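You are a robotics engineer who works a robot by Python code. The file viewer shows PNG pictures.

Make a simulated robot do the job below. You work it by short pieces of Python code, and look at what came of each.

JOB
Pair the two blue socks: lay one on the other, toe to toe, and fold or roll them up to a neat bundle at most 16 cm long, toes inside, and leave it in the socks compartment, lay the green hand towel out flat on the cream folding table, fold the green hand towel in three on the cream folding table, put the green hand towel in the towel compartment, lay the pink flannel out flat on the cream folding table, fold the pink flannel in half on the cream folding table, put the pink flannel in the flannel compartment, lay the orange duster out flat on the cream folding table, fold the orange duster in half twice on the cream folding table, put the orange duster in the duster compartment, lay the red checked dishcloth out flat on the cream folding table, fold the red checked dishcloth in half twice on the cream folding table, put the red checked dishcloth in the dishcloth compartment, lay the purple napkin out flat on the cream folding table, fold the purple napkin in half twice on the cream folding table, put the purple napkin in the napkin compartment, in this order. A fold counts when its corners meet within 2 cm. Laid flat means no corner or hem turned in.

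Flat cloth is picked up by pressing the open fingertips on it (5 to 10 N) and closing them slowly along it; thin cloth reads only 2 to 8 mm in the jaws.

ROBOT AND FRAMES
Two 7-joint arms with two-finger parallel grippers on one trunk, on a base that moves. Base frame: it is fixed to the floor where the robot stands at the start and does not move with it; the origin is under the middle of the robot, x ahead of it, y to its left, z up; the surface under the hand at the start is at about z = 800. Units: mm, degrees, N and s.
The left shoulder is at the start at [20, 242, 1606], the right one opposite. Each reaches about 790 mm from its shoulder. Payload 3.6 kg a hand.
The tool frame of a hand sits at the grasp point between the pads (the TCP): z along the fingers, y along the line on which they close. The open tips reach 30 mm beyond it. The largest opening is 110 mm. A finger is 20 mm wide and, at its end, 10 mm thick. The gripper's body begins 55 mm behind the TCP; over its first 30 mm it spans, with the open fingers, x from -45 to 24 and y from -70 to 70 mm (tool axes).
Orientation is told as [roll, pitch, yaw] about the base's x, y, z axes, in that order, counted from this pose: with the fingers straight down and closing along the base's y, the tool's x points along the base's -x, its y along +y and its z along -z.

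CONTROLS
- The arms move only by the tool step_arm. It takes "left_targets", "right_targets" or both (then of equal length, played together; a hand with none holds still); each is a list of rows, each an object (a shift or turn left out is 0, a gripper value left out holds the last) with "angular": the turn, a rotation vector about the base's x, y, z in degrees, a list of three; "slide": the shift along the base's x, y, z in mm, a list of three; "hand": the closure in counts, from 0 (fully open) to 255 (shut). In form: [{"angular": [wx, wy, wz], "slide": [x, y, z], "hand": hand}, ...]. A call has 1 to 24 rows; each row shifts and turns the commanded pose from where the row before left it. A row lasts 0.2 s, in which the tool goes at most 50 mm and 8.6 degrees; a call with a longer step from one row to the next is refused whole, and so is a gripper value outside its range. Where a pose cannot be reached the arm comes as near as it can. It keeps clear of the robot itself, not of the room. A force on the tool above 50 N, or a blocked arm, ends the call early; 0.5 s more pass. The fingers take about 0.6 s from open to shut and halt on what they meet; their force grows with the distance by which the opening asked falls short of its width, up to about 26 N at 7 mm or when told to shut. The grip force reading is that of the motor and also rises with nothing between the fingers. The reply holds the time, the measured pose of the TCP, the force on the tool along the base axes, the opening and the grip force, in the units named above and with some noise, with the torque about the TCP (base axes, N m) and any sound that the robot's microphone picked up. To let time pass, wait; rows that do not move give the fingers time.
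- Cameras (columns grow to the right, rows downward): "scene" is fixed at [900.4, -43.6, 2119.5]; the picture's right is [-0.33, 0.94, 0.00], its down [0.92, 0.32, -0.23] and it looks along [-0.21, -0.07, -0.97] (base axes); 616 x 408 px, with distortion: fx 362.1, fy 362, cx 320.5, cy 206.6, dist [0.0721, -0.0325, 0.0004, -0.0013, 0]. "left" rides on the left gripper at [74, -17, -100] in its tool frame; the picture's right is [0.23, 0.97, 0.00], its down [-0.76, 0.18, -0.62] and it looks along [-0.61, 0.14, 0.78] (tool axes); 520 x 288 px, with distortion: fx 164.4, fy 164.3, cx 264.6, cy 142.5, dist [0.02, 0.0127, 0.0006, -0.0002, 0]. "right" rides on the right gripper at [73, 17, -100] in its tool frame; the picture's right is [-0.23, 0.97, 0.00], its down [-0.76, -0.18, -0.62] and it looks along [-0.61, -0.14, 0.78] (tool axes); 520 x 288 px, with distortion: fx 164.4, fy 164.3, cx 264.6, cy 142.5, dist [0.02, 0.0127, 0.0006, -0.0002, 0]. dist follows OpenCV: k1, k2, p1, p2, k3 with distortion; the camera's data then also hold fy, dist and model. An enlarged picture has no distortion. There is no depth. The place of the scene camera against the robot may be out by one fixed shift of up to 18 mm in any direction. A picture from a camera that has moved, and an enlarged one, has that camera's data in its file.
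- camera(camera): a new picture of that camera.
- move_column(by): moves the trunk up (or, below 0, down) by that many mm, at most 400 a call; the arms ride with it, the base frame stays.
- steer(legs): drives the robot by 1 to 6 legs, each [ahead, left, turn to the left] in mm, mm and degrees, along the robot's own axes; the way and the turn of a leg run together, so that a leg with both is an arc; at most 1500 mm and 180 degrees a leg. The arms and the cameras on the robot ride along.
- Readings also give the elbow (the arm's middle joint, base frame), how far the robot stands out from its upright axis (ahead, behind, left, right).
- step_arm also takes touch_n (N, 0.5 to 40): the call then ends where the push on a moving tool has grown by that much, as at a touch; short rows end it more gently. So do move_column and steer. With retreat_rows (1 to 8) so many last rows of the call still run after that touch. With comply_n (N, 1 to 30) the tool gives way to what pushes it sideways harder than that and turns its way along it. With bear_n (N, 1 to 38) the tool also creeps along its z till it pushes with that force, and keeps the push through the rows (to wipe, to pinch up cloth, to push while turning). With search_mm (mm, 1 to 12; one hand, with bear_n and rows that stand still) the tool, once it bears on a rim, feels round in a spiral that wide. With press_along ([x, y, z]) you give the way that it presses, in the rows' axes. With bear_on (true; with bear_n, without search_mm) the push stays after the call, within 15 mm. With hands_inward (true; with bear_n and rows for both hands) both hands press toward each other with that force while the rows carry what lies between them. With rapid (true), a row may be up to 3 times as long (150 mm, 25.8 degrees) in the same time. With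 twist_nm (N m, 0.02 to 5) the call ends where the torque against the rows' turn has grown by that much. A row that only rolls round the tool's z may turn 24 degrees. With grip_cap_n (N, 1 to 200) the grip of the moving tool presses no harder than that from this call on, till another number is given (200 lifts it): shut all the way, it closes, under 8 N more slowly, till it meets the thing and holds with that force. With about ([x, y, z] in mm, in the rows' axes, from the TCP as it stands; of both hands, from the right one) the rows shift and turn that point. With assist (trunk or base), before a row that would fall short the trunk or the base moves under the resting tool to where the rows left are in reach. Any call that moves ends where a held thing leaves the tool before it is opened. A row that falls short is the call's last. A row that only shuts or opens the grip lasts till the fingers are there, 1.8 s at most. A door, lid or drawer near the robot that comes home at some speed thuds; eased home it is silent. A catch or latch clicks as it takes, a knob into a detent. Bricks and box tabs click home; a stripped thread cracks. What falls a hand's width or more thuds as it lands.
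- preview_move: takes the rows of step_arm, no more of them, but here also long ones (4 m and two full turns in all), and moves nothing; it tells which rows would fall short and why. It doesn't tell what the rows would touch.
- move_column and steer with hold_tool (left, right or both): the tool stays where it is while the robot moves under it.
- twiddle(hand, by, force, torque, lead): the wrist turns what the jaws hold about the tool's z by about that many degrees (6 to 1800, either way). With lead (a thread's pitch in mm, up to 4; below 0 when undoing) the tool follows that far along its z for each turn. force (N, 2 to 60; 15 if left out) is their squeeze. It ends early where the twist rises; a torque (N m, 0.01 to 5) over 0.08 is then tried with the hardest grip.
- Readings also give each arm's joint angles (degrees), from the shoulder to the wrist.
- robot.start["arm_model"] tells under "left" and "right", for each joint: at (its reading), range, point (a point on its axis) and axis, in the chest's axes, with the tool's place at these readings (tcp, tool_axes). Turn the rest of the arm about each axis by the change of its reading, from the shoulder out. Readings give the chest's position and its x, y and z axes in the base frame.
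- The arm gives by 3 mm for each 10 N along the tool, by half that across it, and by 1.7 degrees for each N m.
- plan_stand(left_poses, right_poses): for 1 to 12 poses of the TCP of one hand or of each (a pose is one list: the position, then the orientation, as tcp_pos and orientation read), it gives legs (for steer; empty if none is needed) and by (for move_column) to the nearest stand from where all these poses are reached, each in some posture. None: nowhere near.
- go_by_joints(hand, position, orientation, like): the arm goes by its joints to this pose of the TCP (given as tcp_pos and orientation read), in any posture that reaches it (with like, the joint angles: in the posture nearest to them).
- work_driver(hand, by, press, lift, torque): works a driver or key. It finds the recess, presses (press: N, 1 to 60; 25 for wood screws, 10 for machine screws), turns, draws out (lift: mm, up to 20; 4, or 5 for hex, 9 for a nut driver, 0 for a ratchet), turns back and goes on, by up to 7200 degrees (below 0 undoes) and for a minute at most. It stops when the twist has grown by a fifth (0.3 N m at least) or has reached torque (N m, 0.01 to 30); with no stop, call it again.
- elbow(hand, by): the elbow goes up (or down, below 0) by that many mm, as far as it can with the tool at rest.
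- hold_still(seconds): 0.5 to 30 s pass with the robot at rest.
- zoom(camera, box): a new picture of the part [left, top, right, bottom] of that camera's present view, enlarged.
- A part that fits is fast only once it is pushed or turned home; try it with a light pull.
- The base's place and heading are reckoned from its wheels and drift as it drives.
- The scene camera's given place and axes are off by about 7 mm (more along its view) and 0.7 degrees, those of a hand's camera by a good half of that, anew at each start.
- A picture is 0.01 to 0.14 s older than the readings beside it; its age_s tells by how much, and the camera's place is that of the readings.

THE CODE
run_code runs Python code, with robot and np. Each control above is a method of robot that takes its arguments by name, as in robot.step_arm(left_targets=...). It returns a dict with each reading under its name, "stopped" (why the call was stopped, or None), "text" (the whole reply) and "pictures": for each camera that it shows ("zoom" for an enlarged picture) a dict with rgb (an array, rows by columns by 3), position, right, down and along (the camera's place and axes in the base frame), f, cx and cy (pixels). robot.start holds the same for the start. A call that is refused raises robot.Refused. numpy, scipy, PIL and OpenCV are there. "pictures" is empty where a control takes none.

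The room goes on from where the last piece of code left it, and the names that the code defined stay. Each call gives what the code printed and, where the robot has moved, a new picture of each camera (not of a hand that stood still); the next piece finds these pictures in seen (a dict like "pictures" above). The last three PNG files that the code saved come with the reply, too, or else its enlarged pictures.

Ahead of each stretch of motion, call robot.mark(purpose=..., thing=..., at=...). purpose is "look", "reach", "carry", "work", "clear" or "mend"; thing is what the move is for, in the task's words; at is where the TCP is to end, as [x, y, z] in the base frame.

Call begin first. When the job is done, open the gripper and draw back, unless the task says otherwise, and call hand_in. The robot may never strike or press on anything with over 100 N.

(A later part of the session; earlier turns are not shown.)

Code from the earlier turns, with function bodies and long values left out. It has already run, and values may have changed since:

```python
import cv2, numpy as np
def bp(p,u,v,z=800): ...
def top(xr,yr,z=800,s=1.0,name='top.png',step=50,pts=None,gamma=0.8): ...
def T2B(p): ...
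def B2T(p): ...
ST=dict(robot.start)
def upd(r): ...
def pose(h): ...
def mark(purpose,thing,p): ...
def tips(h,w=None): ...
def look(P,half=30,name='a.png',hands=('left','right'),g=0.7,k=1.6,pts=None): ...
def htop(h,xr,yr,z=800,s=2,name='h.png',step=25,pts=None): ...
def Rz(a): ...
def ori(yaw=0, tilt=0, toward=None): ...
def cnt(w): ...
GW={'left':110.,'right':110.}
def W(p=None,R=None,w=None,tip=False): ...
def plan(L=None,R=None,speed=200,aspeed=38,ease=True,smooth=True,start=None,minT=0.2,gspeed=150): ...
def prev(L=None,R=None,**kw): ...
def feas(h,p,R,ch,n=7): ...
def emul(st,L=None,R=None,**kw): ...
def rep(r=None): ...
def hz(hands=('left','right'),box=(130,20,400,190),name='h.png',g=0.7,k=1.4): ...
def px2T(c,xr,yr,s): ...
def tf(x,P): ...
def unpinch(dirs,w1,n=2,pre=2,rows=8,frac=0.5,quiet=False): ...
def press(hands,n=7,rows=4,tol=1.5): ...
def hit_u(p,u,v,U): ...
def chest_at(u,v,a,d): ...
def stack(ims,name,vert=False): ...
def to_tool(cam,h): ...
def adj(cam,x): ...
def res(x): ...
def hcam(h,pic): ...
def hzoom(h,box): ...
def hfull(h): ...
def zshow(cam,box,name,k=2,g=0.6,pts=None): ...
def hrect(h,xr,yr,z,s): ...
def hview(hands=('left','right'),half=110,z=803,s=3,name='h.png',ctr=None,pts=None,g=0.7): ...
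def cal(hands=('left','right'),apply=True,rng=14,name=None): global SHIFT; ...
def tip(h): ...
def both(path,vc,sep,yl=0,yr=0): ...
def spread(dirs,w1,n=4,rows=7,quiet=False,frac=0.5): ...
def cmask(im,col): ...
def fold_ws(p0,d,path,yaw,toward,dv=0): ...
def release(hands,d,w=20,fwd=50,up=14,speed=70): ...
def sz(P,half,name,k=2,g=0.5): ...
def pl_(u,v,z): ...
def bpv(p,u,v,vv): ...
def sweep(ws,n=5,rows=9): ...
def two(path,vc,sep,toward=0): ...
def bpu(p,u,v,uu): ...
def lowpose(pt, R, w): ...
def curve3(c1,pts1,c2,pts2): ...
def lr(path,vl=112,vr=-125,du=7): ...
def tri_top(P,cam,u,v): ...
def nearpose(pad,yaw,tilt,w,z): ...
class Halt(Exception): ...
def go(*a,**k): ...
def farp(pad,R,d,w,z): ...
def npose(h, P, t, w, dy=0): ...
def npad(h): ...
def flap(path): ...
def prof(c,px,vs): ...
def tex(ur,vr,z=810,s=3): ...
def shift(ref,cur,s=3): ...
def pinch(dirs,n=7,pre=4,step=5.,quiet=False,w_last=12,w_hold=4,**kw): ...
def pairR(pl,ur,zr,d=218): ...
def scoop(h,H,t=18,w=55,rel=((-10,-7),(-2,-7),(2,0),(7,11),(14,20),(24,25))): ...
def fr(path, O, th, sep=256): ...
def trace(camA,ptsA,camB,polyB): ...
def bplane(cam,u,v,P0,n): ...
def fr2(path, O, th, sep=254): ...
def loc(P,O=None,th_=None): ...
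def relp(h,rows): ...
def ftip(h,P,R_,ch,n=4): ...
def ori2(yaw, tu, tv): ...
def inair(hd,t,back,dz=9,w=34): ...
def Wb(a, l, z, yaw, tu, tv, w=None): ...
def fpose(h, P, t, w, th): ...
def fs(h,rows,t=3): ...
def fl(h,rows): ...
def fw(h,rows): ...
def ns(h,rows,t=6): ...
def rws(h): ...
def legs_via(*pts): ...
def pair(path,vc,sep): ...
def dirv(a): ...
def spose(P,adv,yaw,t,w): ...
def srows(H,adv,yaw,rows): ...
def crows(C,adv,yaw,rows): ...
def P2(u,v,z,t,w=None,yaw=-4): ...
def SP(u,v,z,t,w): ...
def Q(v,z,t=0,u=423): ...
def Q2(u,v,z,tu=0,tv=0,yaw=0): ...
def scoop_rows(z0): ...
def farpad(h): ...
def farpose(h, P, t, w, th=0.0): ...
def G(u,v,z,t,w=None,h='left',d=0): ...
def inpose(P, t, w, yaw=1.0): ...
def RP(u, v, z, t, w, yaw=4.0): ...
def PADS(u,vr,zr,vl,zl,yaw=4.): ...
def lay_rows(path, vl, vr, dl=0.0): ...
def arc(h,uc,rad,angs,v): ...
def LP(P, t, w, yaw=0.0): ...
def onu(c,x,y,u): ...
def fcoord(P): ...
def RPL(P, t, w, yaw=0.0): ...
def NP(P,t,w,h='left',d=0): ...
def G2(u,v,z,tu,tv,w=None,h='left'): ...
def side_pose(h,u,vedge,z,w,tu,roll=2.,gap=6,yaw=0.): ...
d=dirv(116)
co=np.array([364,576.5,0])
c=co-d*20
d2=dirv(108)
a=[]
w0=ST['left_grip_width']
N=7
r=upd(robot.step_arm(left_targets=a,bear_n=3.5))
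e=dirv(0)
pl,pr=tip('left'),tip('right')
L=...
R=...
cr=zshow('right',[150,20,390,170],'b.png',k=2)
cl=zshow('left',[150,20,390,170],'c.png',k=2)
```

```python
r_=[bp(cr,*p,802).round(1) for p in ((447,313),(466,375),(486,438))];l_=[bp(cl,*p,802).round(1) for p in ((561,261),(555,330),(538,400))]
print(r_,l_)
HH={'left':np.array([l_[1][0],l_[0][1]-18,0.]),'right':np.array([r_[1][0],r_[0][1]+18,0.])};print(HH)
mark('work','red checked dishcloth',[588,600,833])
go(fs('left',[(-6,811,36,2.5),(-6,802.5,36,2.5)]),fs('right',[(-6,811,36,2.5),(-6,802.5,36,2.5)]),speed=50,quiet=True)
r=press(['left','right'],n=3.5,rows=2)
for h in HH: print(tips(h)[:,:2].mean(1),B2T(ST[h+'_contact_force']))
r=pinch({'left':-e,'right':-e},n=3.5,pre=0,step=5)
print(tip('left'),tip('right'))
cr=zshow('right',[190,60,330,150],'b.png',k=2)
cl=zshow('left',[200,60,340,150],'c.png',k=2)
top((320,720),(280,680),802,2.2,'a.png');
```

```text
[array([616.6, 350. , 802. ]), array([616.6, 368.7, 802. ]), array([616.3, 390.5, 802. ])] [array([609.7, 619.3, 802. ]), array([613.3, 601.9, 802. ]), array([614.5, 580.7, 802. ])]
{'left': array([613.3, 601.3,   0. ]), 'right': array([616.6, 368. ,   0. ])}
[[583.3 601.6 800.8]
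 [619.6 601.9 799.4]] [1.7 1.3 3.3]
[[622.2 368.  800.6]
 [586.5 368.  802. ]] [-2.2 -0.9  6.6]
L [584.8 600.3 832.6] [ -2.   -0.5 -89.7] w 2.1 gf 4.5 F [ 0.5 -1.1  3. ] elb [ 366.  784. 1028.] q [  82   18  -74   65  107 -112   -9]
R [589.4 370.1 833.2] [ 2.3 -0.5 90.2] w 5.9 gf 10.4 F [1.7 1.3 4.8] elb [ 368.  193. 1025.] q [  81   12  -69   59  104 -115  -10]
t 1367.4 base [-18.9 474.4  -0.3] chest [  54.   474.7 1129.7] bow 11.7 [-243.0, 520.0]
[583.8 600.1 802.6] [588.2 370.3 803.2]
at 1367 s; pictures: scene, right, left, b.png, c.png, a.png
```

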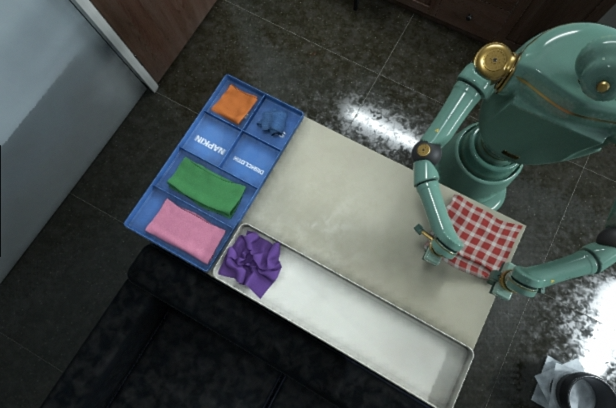

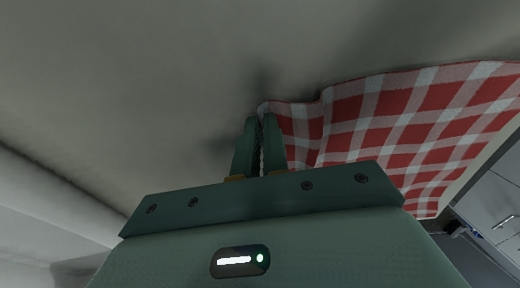

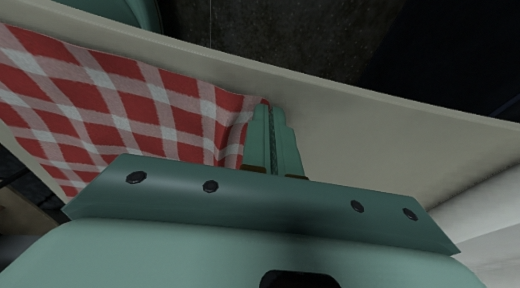

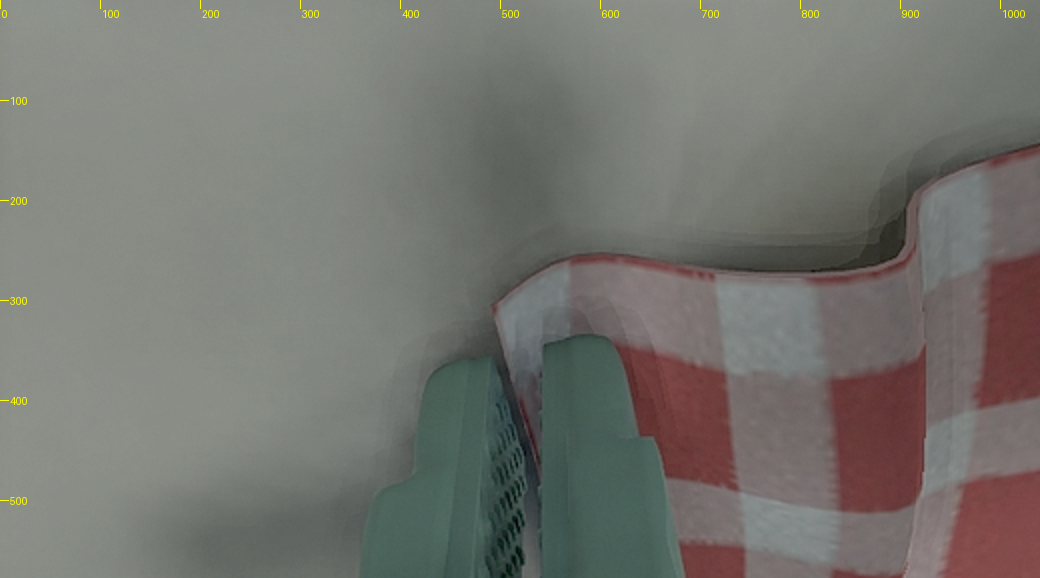

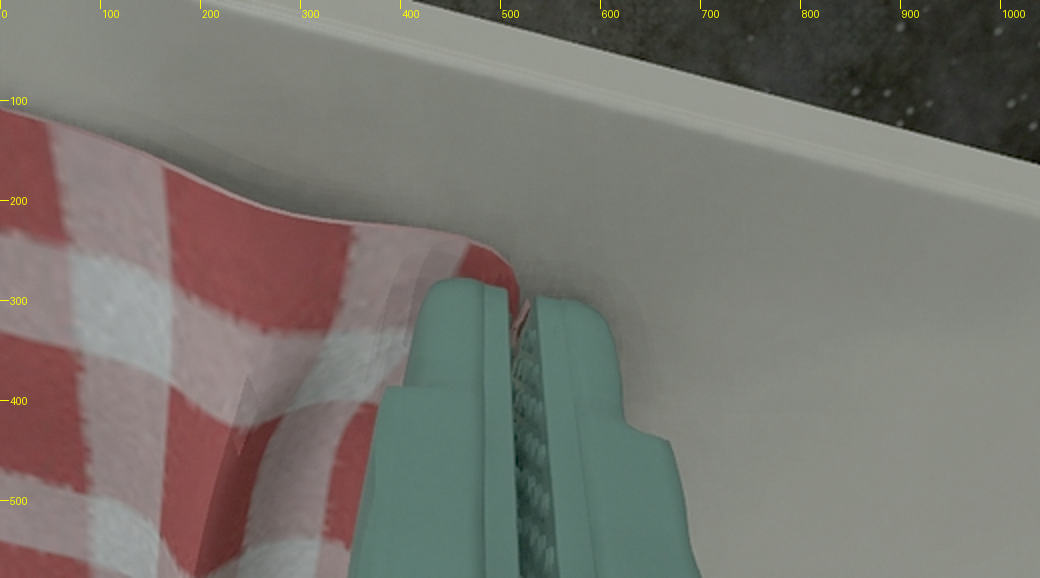

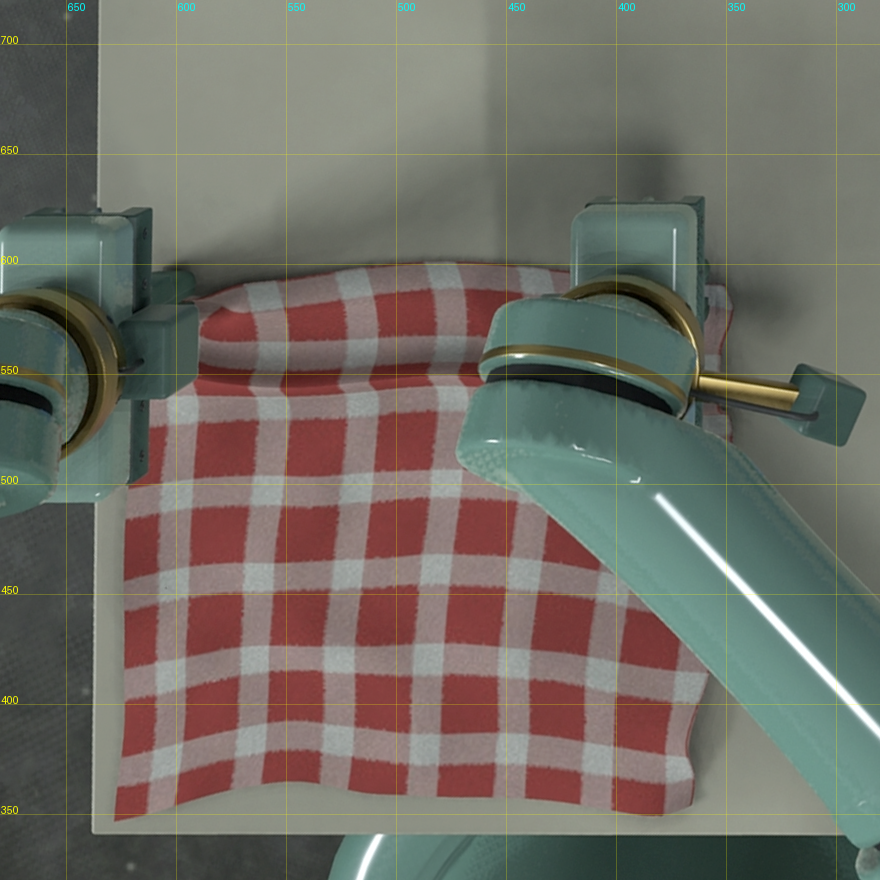

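```python
print(bp(cr,495,308,803),bp(cr,540,470,803))
HH['right']=np.array([592,369,0.])
mark('mend','red checked dishcloth',[594,369,833])
p=tip('right')
go(None,[W(p+[0,0,7],pose('right')[1],10,tip=True)]+fs('right',[(-5,811,36,1.0),(-5,803,36,1.0)]),speed=45,quiet=True)
r=press(['right'],n=5,rows=2)
print(tips('right')[:,:2].mean(1),B2T(ST['right_contact_force']))
r=pinch({'right':e},n=5,pre=0,step=5)
print(tip('right'))
cr=zshow('right',[190,60,330,150],'b.png',k=2)
top((320,720),(280,680),802,2.2,'a.png');
```

```text
[590.5 353.6 803. ] [590.8 381.4 803. ]
[[596.7 367.4 801.9]
 [560.9 367.3 802.5]] [-0.6 -1.3  5.1]
L [584.7 600.6 832.6] [ -2.1  -0.2 -89.9] w 2.1 gf 4.2 F [-0.2 -1.1  3.1] elb [ 366.  782. 1029.] q [  82   18  -74   64  107 -112   -9]
R [594.3 367.8 831.6] [ 1.1  0.2 89.9] w 1.2 gf 0.2 F [-0.3 -0.9  3.9] elb [ 368.  193. 1022.] q [  80   12  -69   59  102 -114  -10]
t 1370.6 base [-19.  474.4  -0.3] chest [  53.8  474.8 1129.6] bow 11.7 [-243.0, 520.0]
[593.7 367.7 801.6]
at 1371 s; pictures: scene, right, b.png, a.png
```

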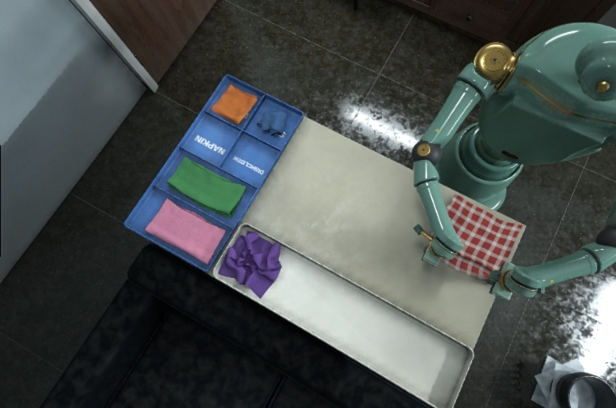

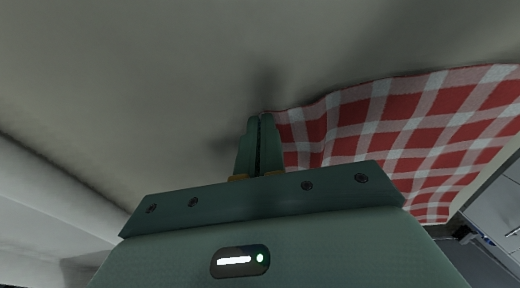

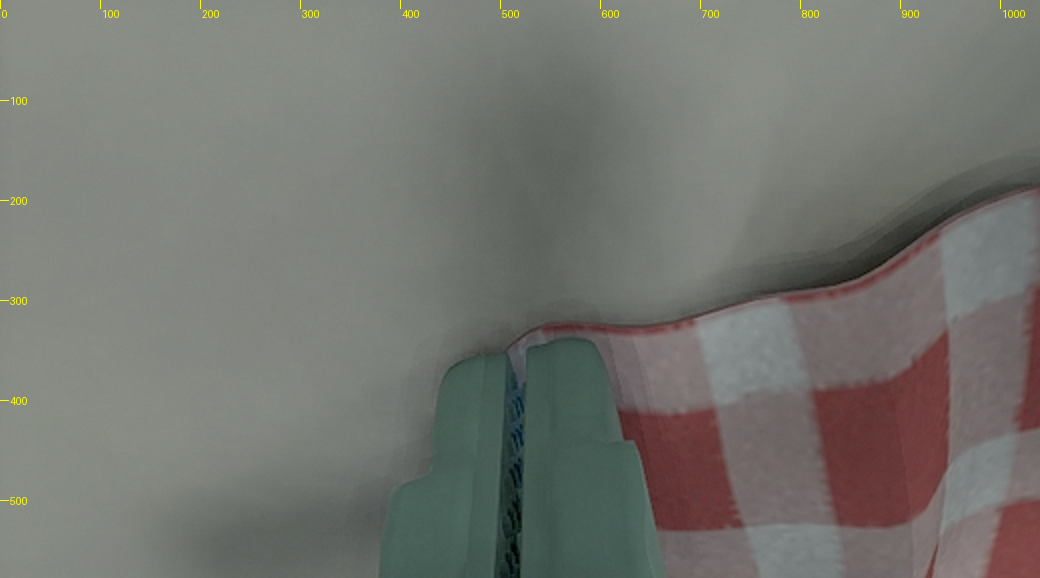

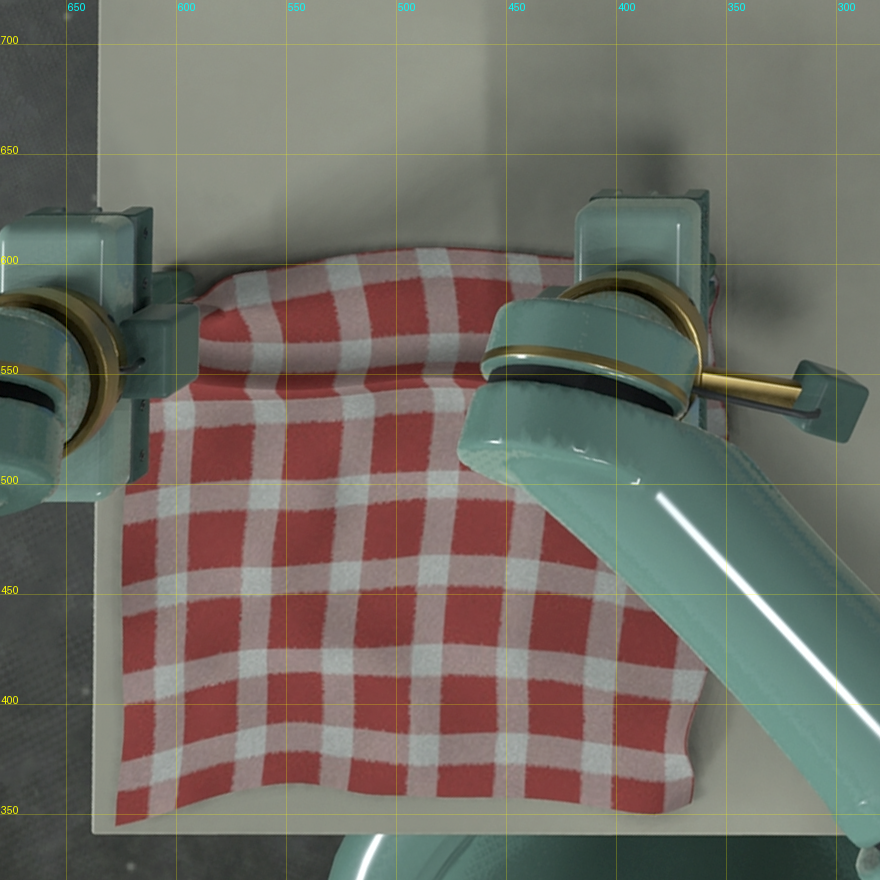

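```python
HH['right']=np.array([597,370,0.])
p=tip('right')
go(None,[W(p+[0,0,8],pose('right')[1],8,tip=True)]+fs('right',[(9,812,42,14),(9,805,42,14)]),speed=50,quiet=True)
r=press(['right'],n=3,rows=2)
r=upd(robot.step_arm(right_targets=[{'slide':[float(x) for x in T2B([7,0,0])]}]*3,bear_n=3))
T=tips('right');print(T[:,:2].mean(1),B2T(ST['right_contact_force']))
cr=zshow('right',[190,60,330,150],'b.png',k=2)
top((320,720),(280,680),802,2.2,'a.png');
```

```text
[[609.2 370.9 804.1]
 [568.7 370.9 814. ]] [-1.2  0.5  6.5]
at 1374 s; pictures: scene, right, b.png, a.png
```

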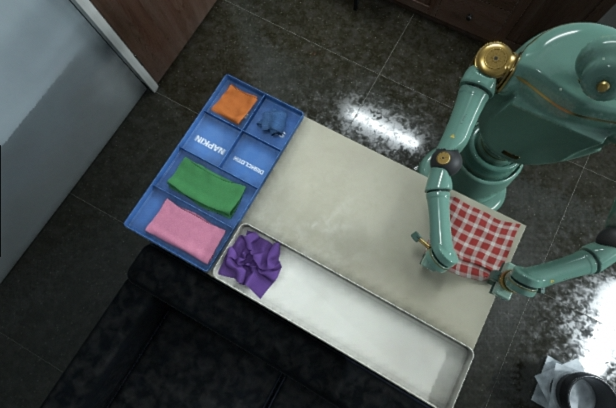

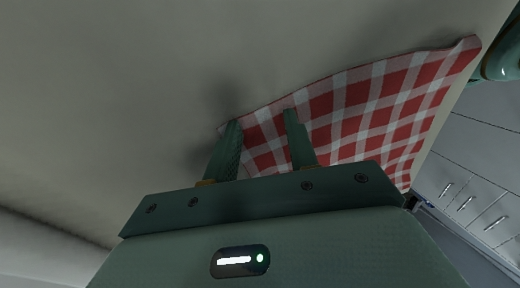

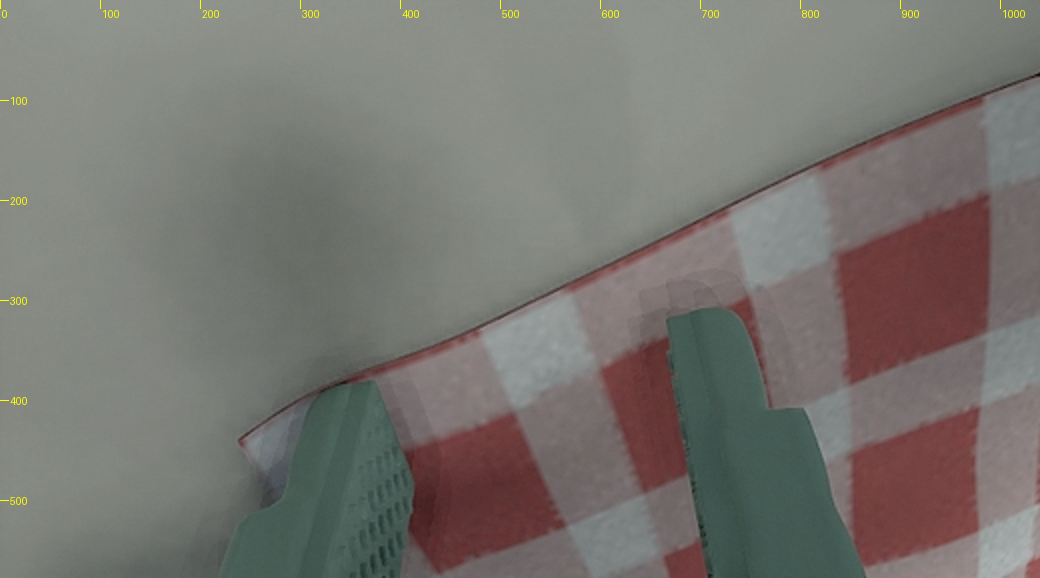

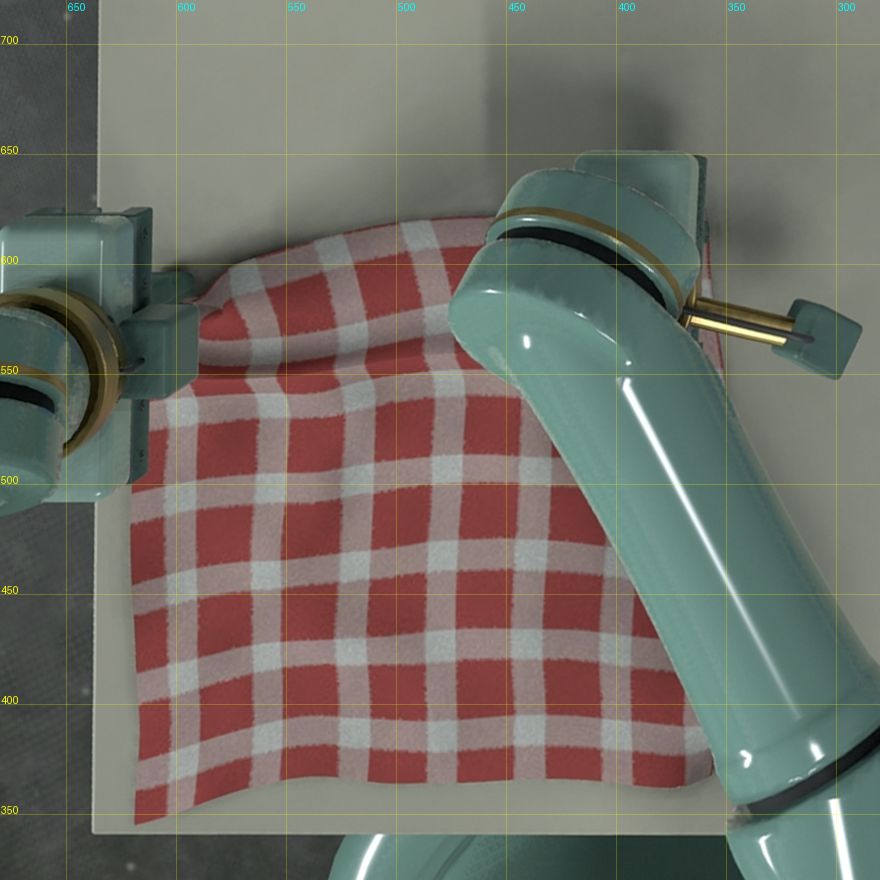

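```python
hem=bp(cr,240,440,802);print(hem)
HH['right']=np.array([hem[0],hem[1]+15,0.])
go(None,fs('right',[(9,808,38,7),(7,806,38,0),(7,803,38,0)]),speed=40,quiet=True)
r=press(['right'],n=8,rows=3)
print(tips('right')[:,:2].mean(1),B2T(ST['right_contact_force']))
r=pinch({'right':e*0.5},n=8,pre=0,step=4)
print(tip('right'))
cr=zshow('right',[190,60,330,150],'b.png',k=2)
top((320,720),(280,680),802,2.2,'a.png');
```

```text
[629.9 362.2 802. ]
[[622.5 376.8 800.1]
 [584.6 376.7 800.1]] [ 0.7 -0.7  7.7]
L [584.4 600.8 832.6] [ -2.2  -0.2 -89.8] w 2.1 gf 4.6 F [1.  0.1 3.5] elb [ 366.  782. 1029.] q [  82   18  -74   64  107 -112   -9]
R [611.4 377.9 830.4] [-0.   0.1 90.1] w 2.6 gf 4.8 F [-2.4  0.5  7.2] elb [ 372.  217. 1031.] q [  82    8  -70   50  100 -110  -15]
t 1379.0 base [-19.  474.4  -0.3] chest [  53.4  474.7 1129.7] bow 11.7 [-243.0, 520.0]
[611.4 377.8 800.4]
at 1379 s; pictures: scene, right, b.png, a.png
```

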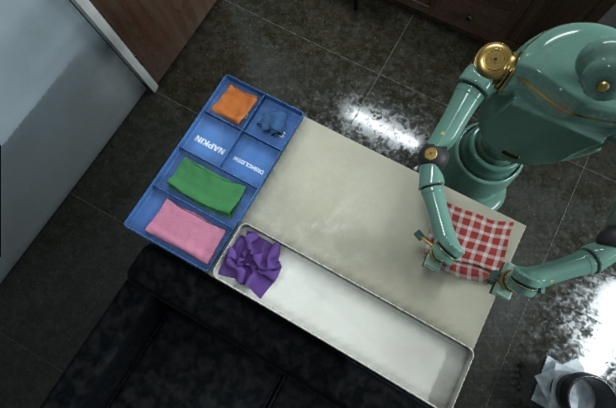

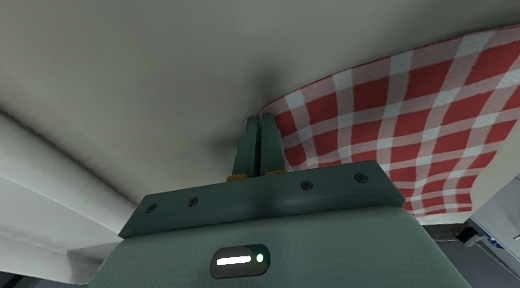

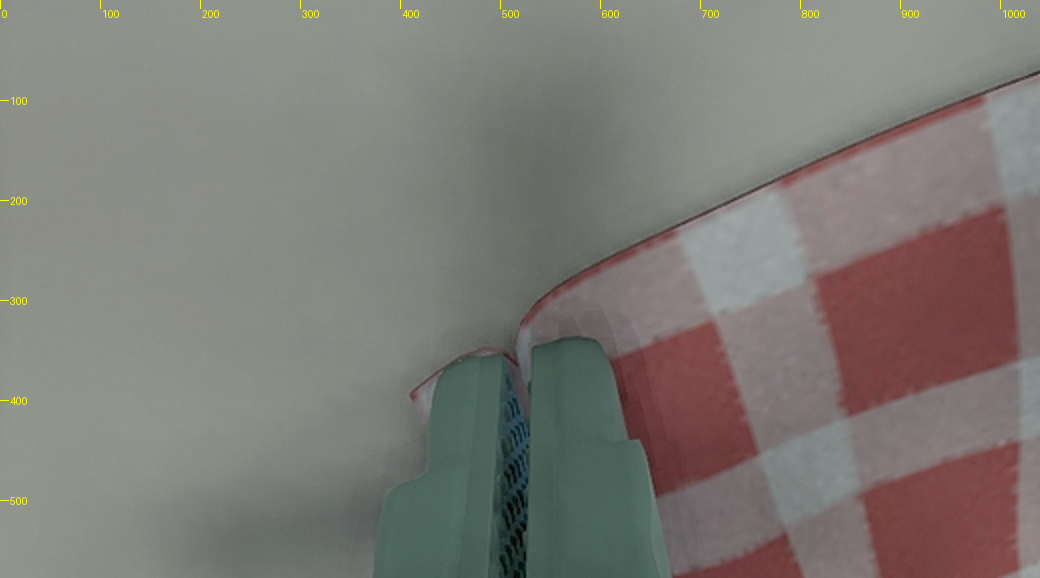

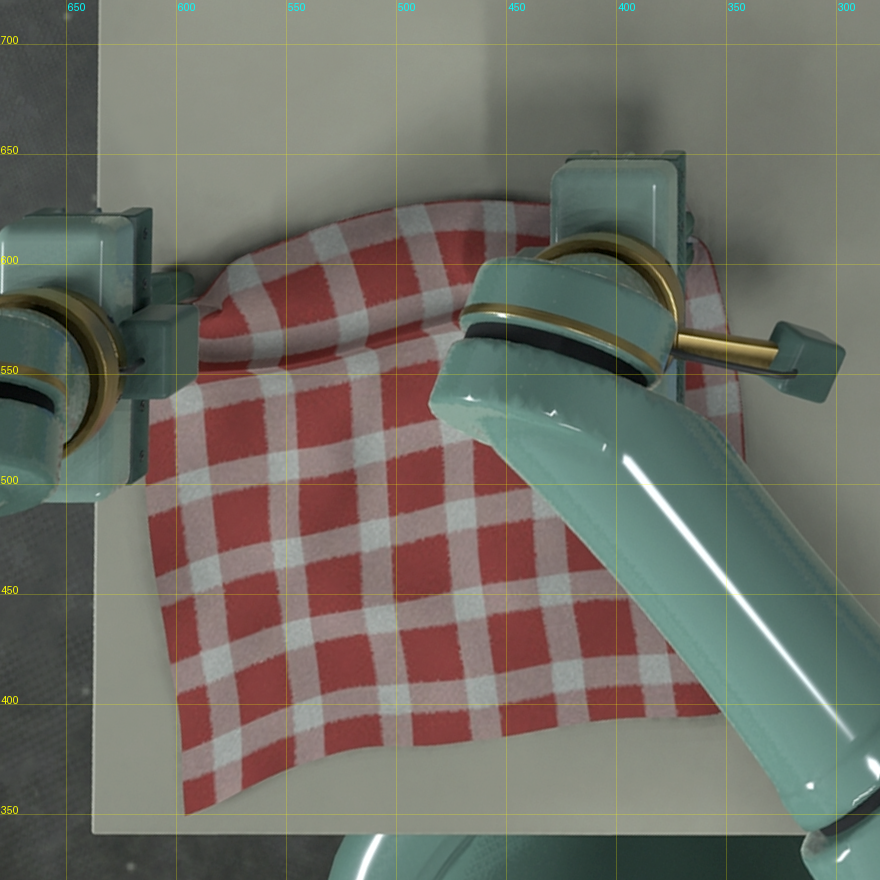

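```python
GW['left']=GW['right']=0
L=[W([588,600,814],ori(-90,0,0),tip=True),W([618,598,820],ori(-90,4,0),tip=True),W([640,596,820],ori(-90,8,0),tip=True)]
R=[W([611,376,813],ori(90,0,0),tip=True),W([610,368,819],ori(90,4,0),tip=True),W([612,364,820],ori(90,8,0),tip=True)]
print(prev(L,R)[1][:200])
mark('work','red checked dishcloth',[636,596,850])
try: go(L,R,speed=70)
except Halt as ex: print('halt',ex)
top((320,720),(280,680),802,2.2,'a.png')
cr=zshow('right',[200,60,340,150],'b.png',k=2)
cl=zshow('left',[200,60,340,150],'c.png',k=2)
```

```text
every row is in reach
L [635.  595.7 846.2] [  8.   -0.2 -89.8] w 2.1 gf 4.1 F [0.1 0.1 0.1] elb [ 376.  766. 1038.] q [  84   14  -72   57   95 -103  -17]
R [608.1 365.1 847.9] [-7.5  0.1 90. ] w 2.2 gf 2.9 F [-0.1  0.4  0.1] elb [ 364.  177. 1028.] q [  81   16  -70   67   95 -108   -9]
t 1380.7 base [-19.  474.4  -0.3] chest [  55.7  473.2 1129.8] bow 11.8 [-243.0, 520.0]
at 1381 s; pictures: scene, right, left, a.png, b.png, c.png
```

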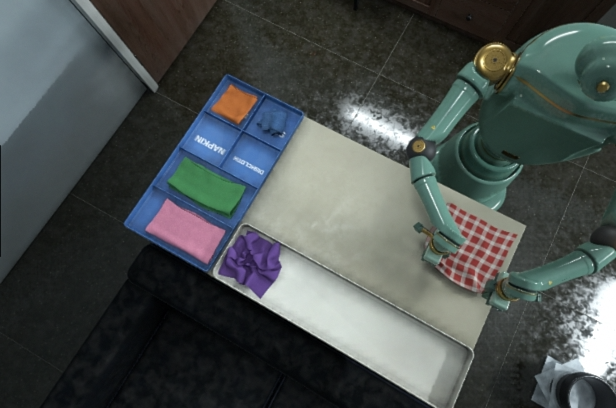

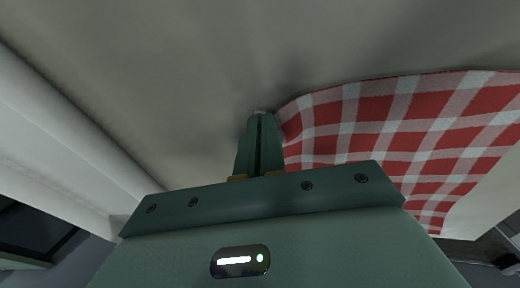

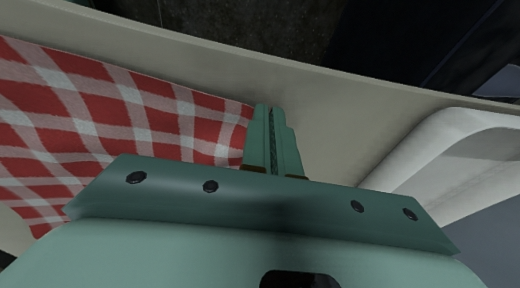

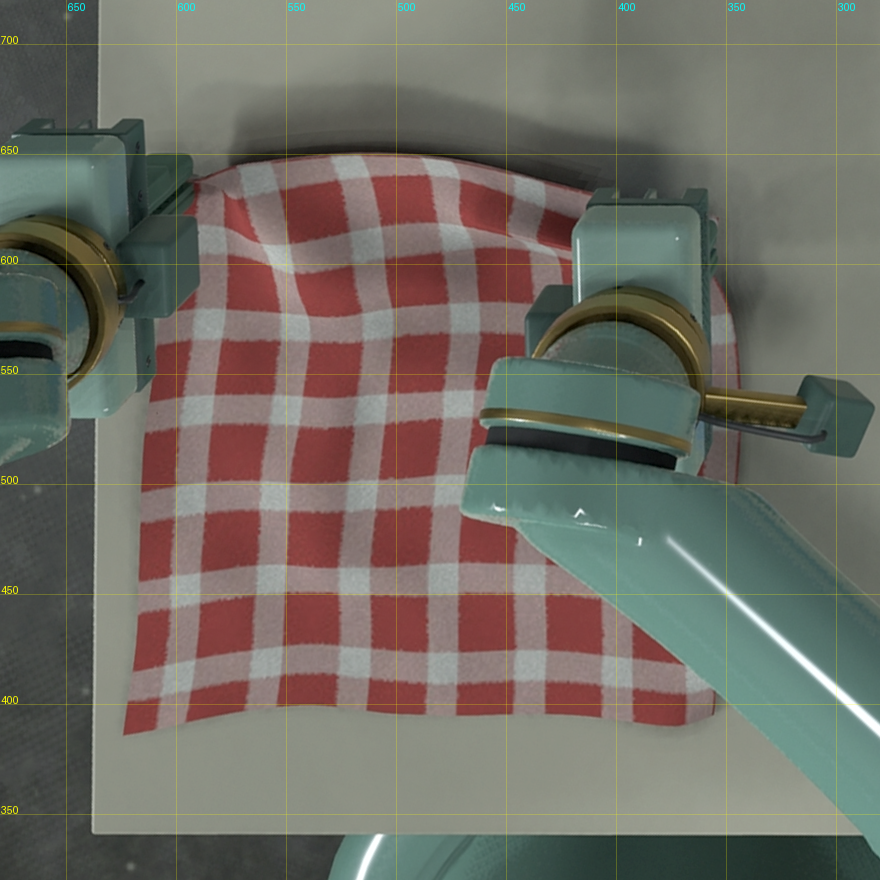

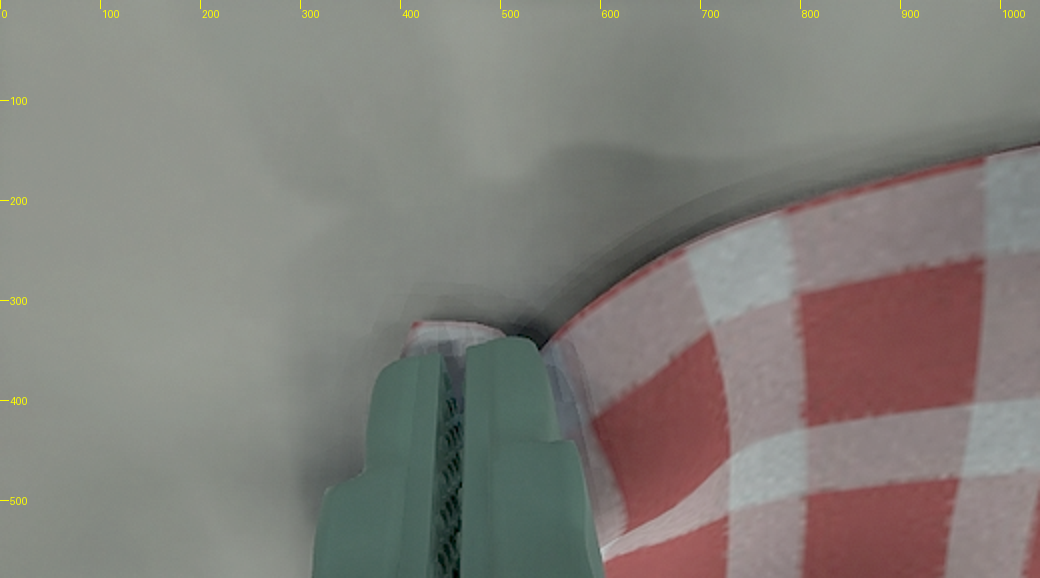

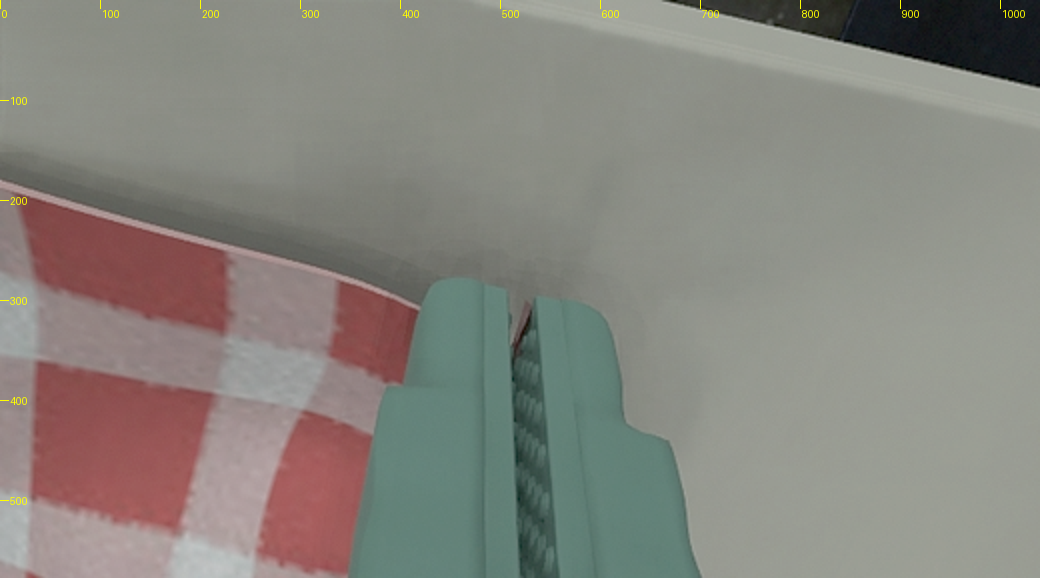

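```python
Lp=[(612,599,846,16),(570,602,880,26),(528,605,893,34),(485,607,868,40),(448,608,842,44)]
Rp=[(590,365,840,16),(560,365,862,28),(530,365,870,37),(502,365,853,44),(477,365,836,48)]
L=[G(u,v,z,t) for u,v,z,t in Lp];R=[G(u,v,z,t,h='right') for u,v,z,t in Rp]
print(prev(L+[G(405,608,820,45)],R+[G(442,365,820,55,h='right')])[1][:400])
t_=prev(L,R)[1];print(t_[:100])
if 'short' not in t_:
    mark('work','red checked dishcloth',L[-1][0])
    try: go(L,R,speed=100)
    except Halt as ex: print('halt',ex)
    top((340,620),(300,680),802,2.6,'a.png')
    cr=zshow('right',[150,40,370,175],'b.png',k=2)
    cl=zshow('left',[170,40,390,175],'c.png',k=2)
```

```text
every row is in reach
every row is in reach
L [428.2 608.5 866.6] [ 43.9   0.3 -90. ] w 2.1 gf 4.5 F [-0.1 -0.5  0. ] elb [293. 895. 992.] q [  70   41  -87  137   57 -120   40]
R [455.2 363.6 854. ] [-48.4  -0.2  89.9] w 2.2 gf 3.2 F [-0.3  2.5  0.1] elb [293.  74. 970.] q [  65   35  -85  130   47 -116   35]
t 1383.9 base [-18.9 474.4  -0.3] chest [  55.4  473.  1129.8] bow 11.7 [-243.0, 520.0]
at 1384 s; pictures: scene, right, left, a.png, b.png, c.png
```

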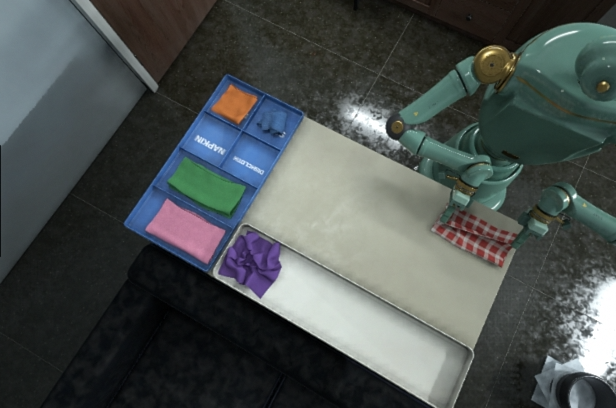

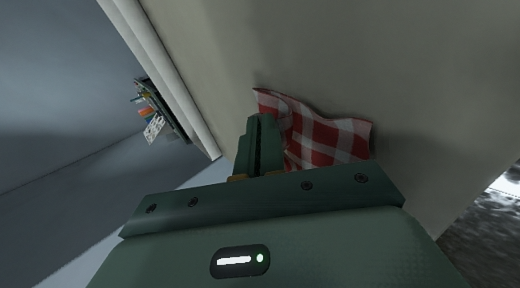

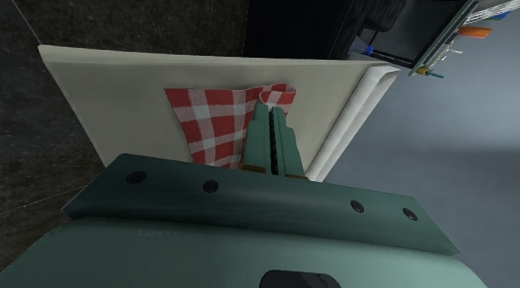

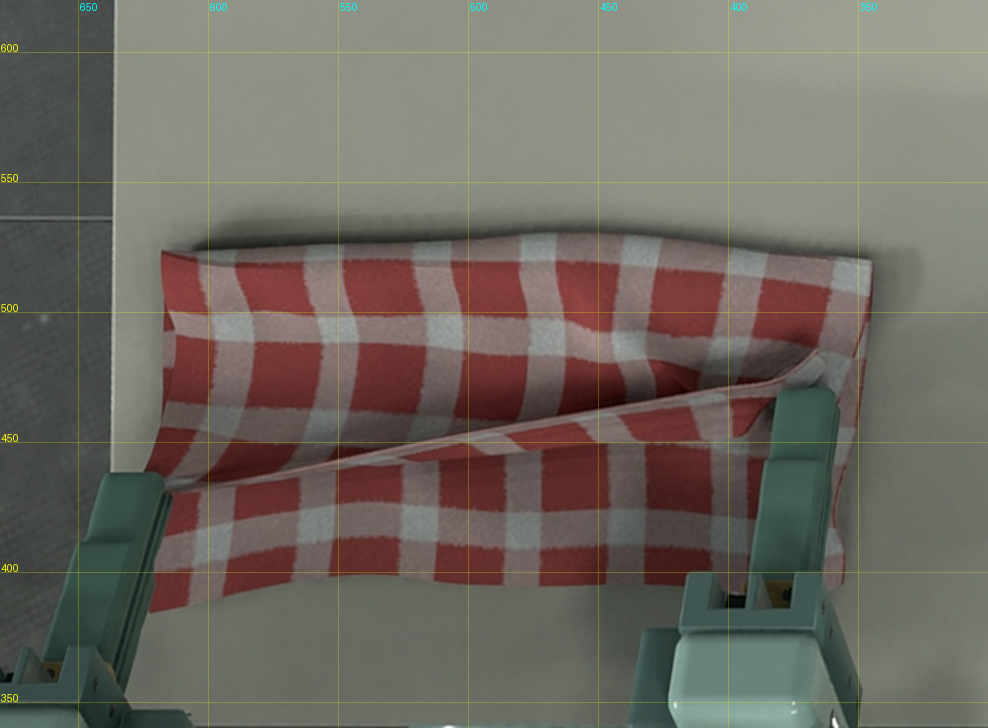

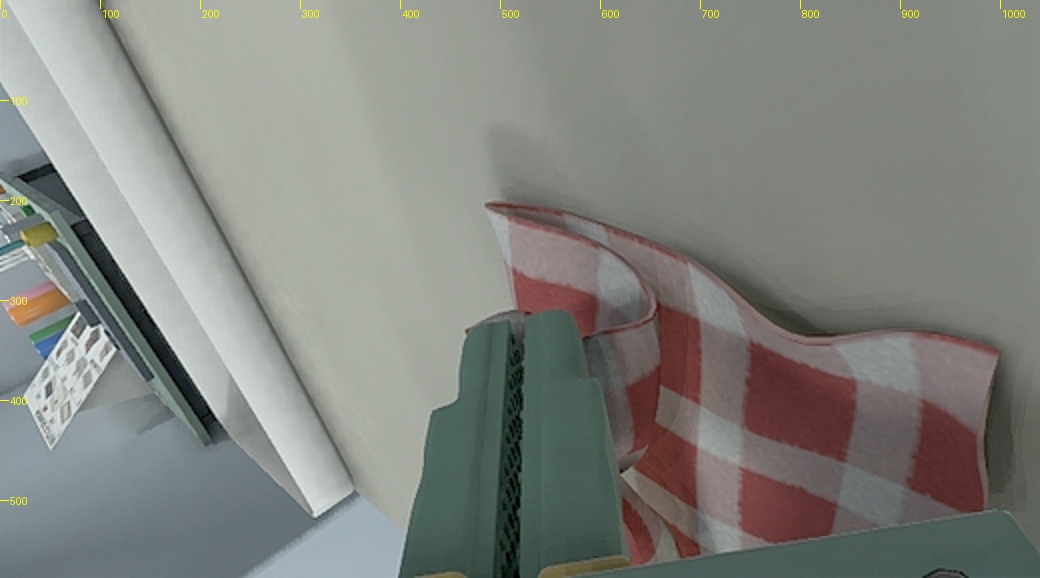

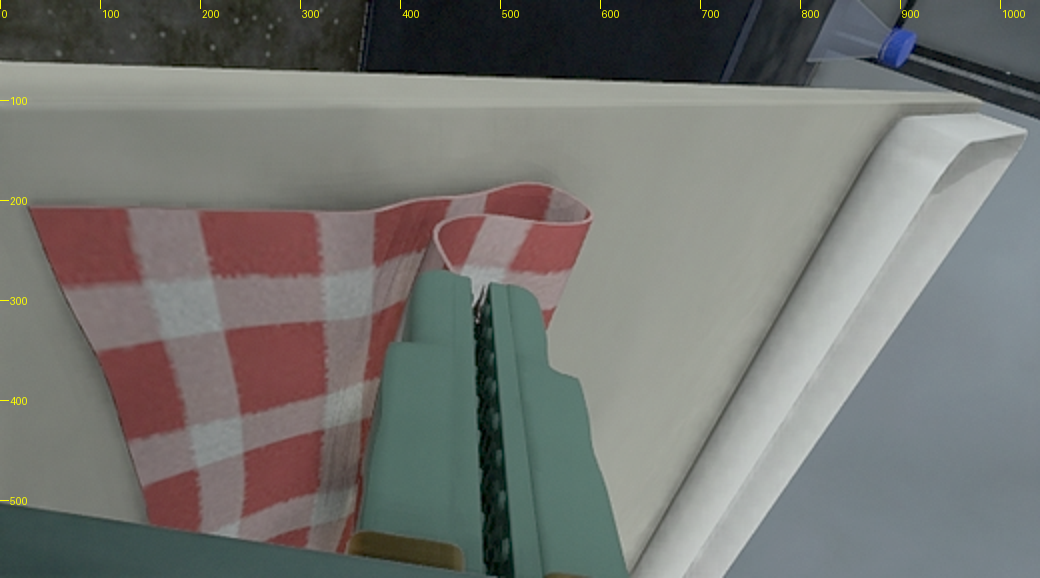

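```python
L=[G(424,606,828,45),G(404,606,820,45)];R=[G(453,368,828,52,h='right'),G(432,368,823,54,h='right')]
mark('work','red checked dishcloth',L[-1][0])
try: go(L,R,speed=60)
except Halt as ex: print('halt',ex)
top((340,620),(300,680),802,2.6,'a.png')
cr=zshow('right',[190,50,370,165],'b.png',k=2)
cl=zshow('left',[190,50,370,165],'c.png',k=2)
```

```text
L [383.4 603.9 839.4] [ 45.2  -0.1 -90. ] w 2.1 gf 4.5 F [-0.5  0.1  0.6] elb [279. 896. 965.] q [  63   40  -93  141   49 -126   48]
R [407.1 367.3 841.6] [-53.8   0.1  90.1] w 1.9 gf 2.9 F [ 0.5 -0.1 -0.2] elb [273.  80. 940.] q [  59   34  -91  135   36 -125   43]
t 1385.4 base [-18.9 474.4  -0.3] chest [  55.4  472.9 1129.6] bow 11.7 [-243.0, 520.0]
at 1386 s; pictures: scene, right, left, a.png, b.png, c.png
```

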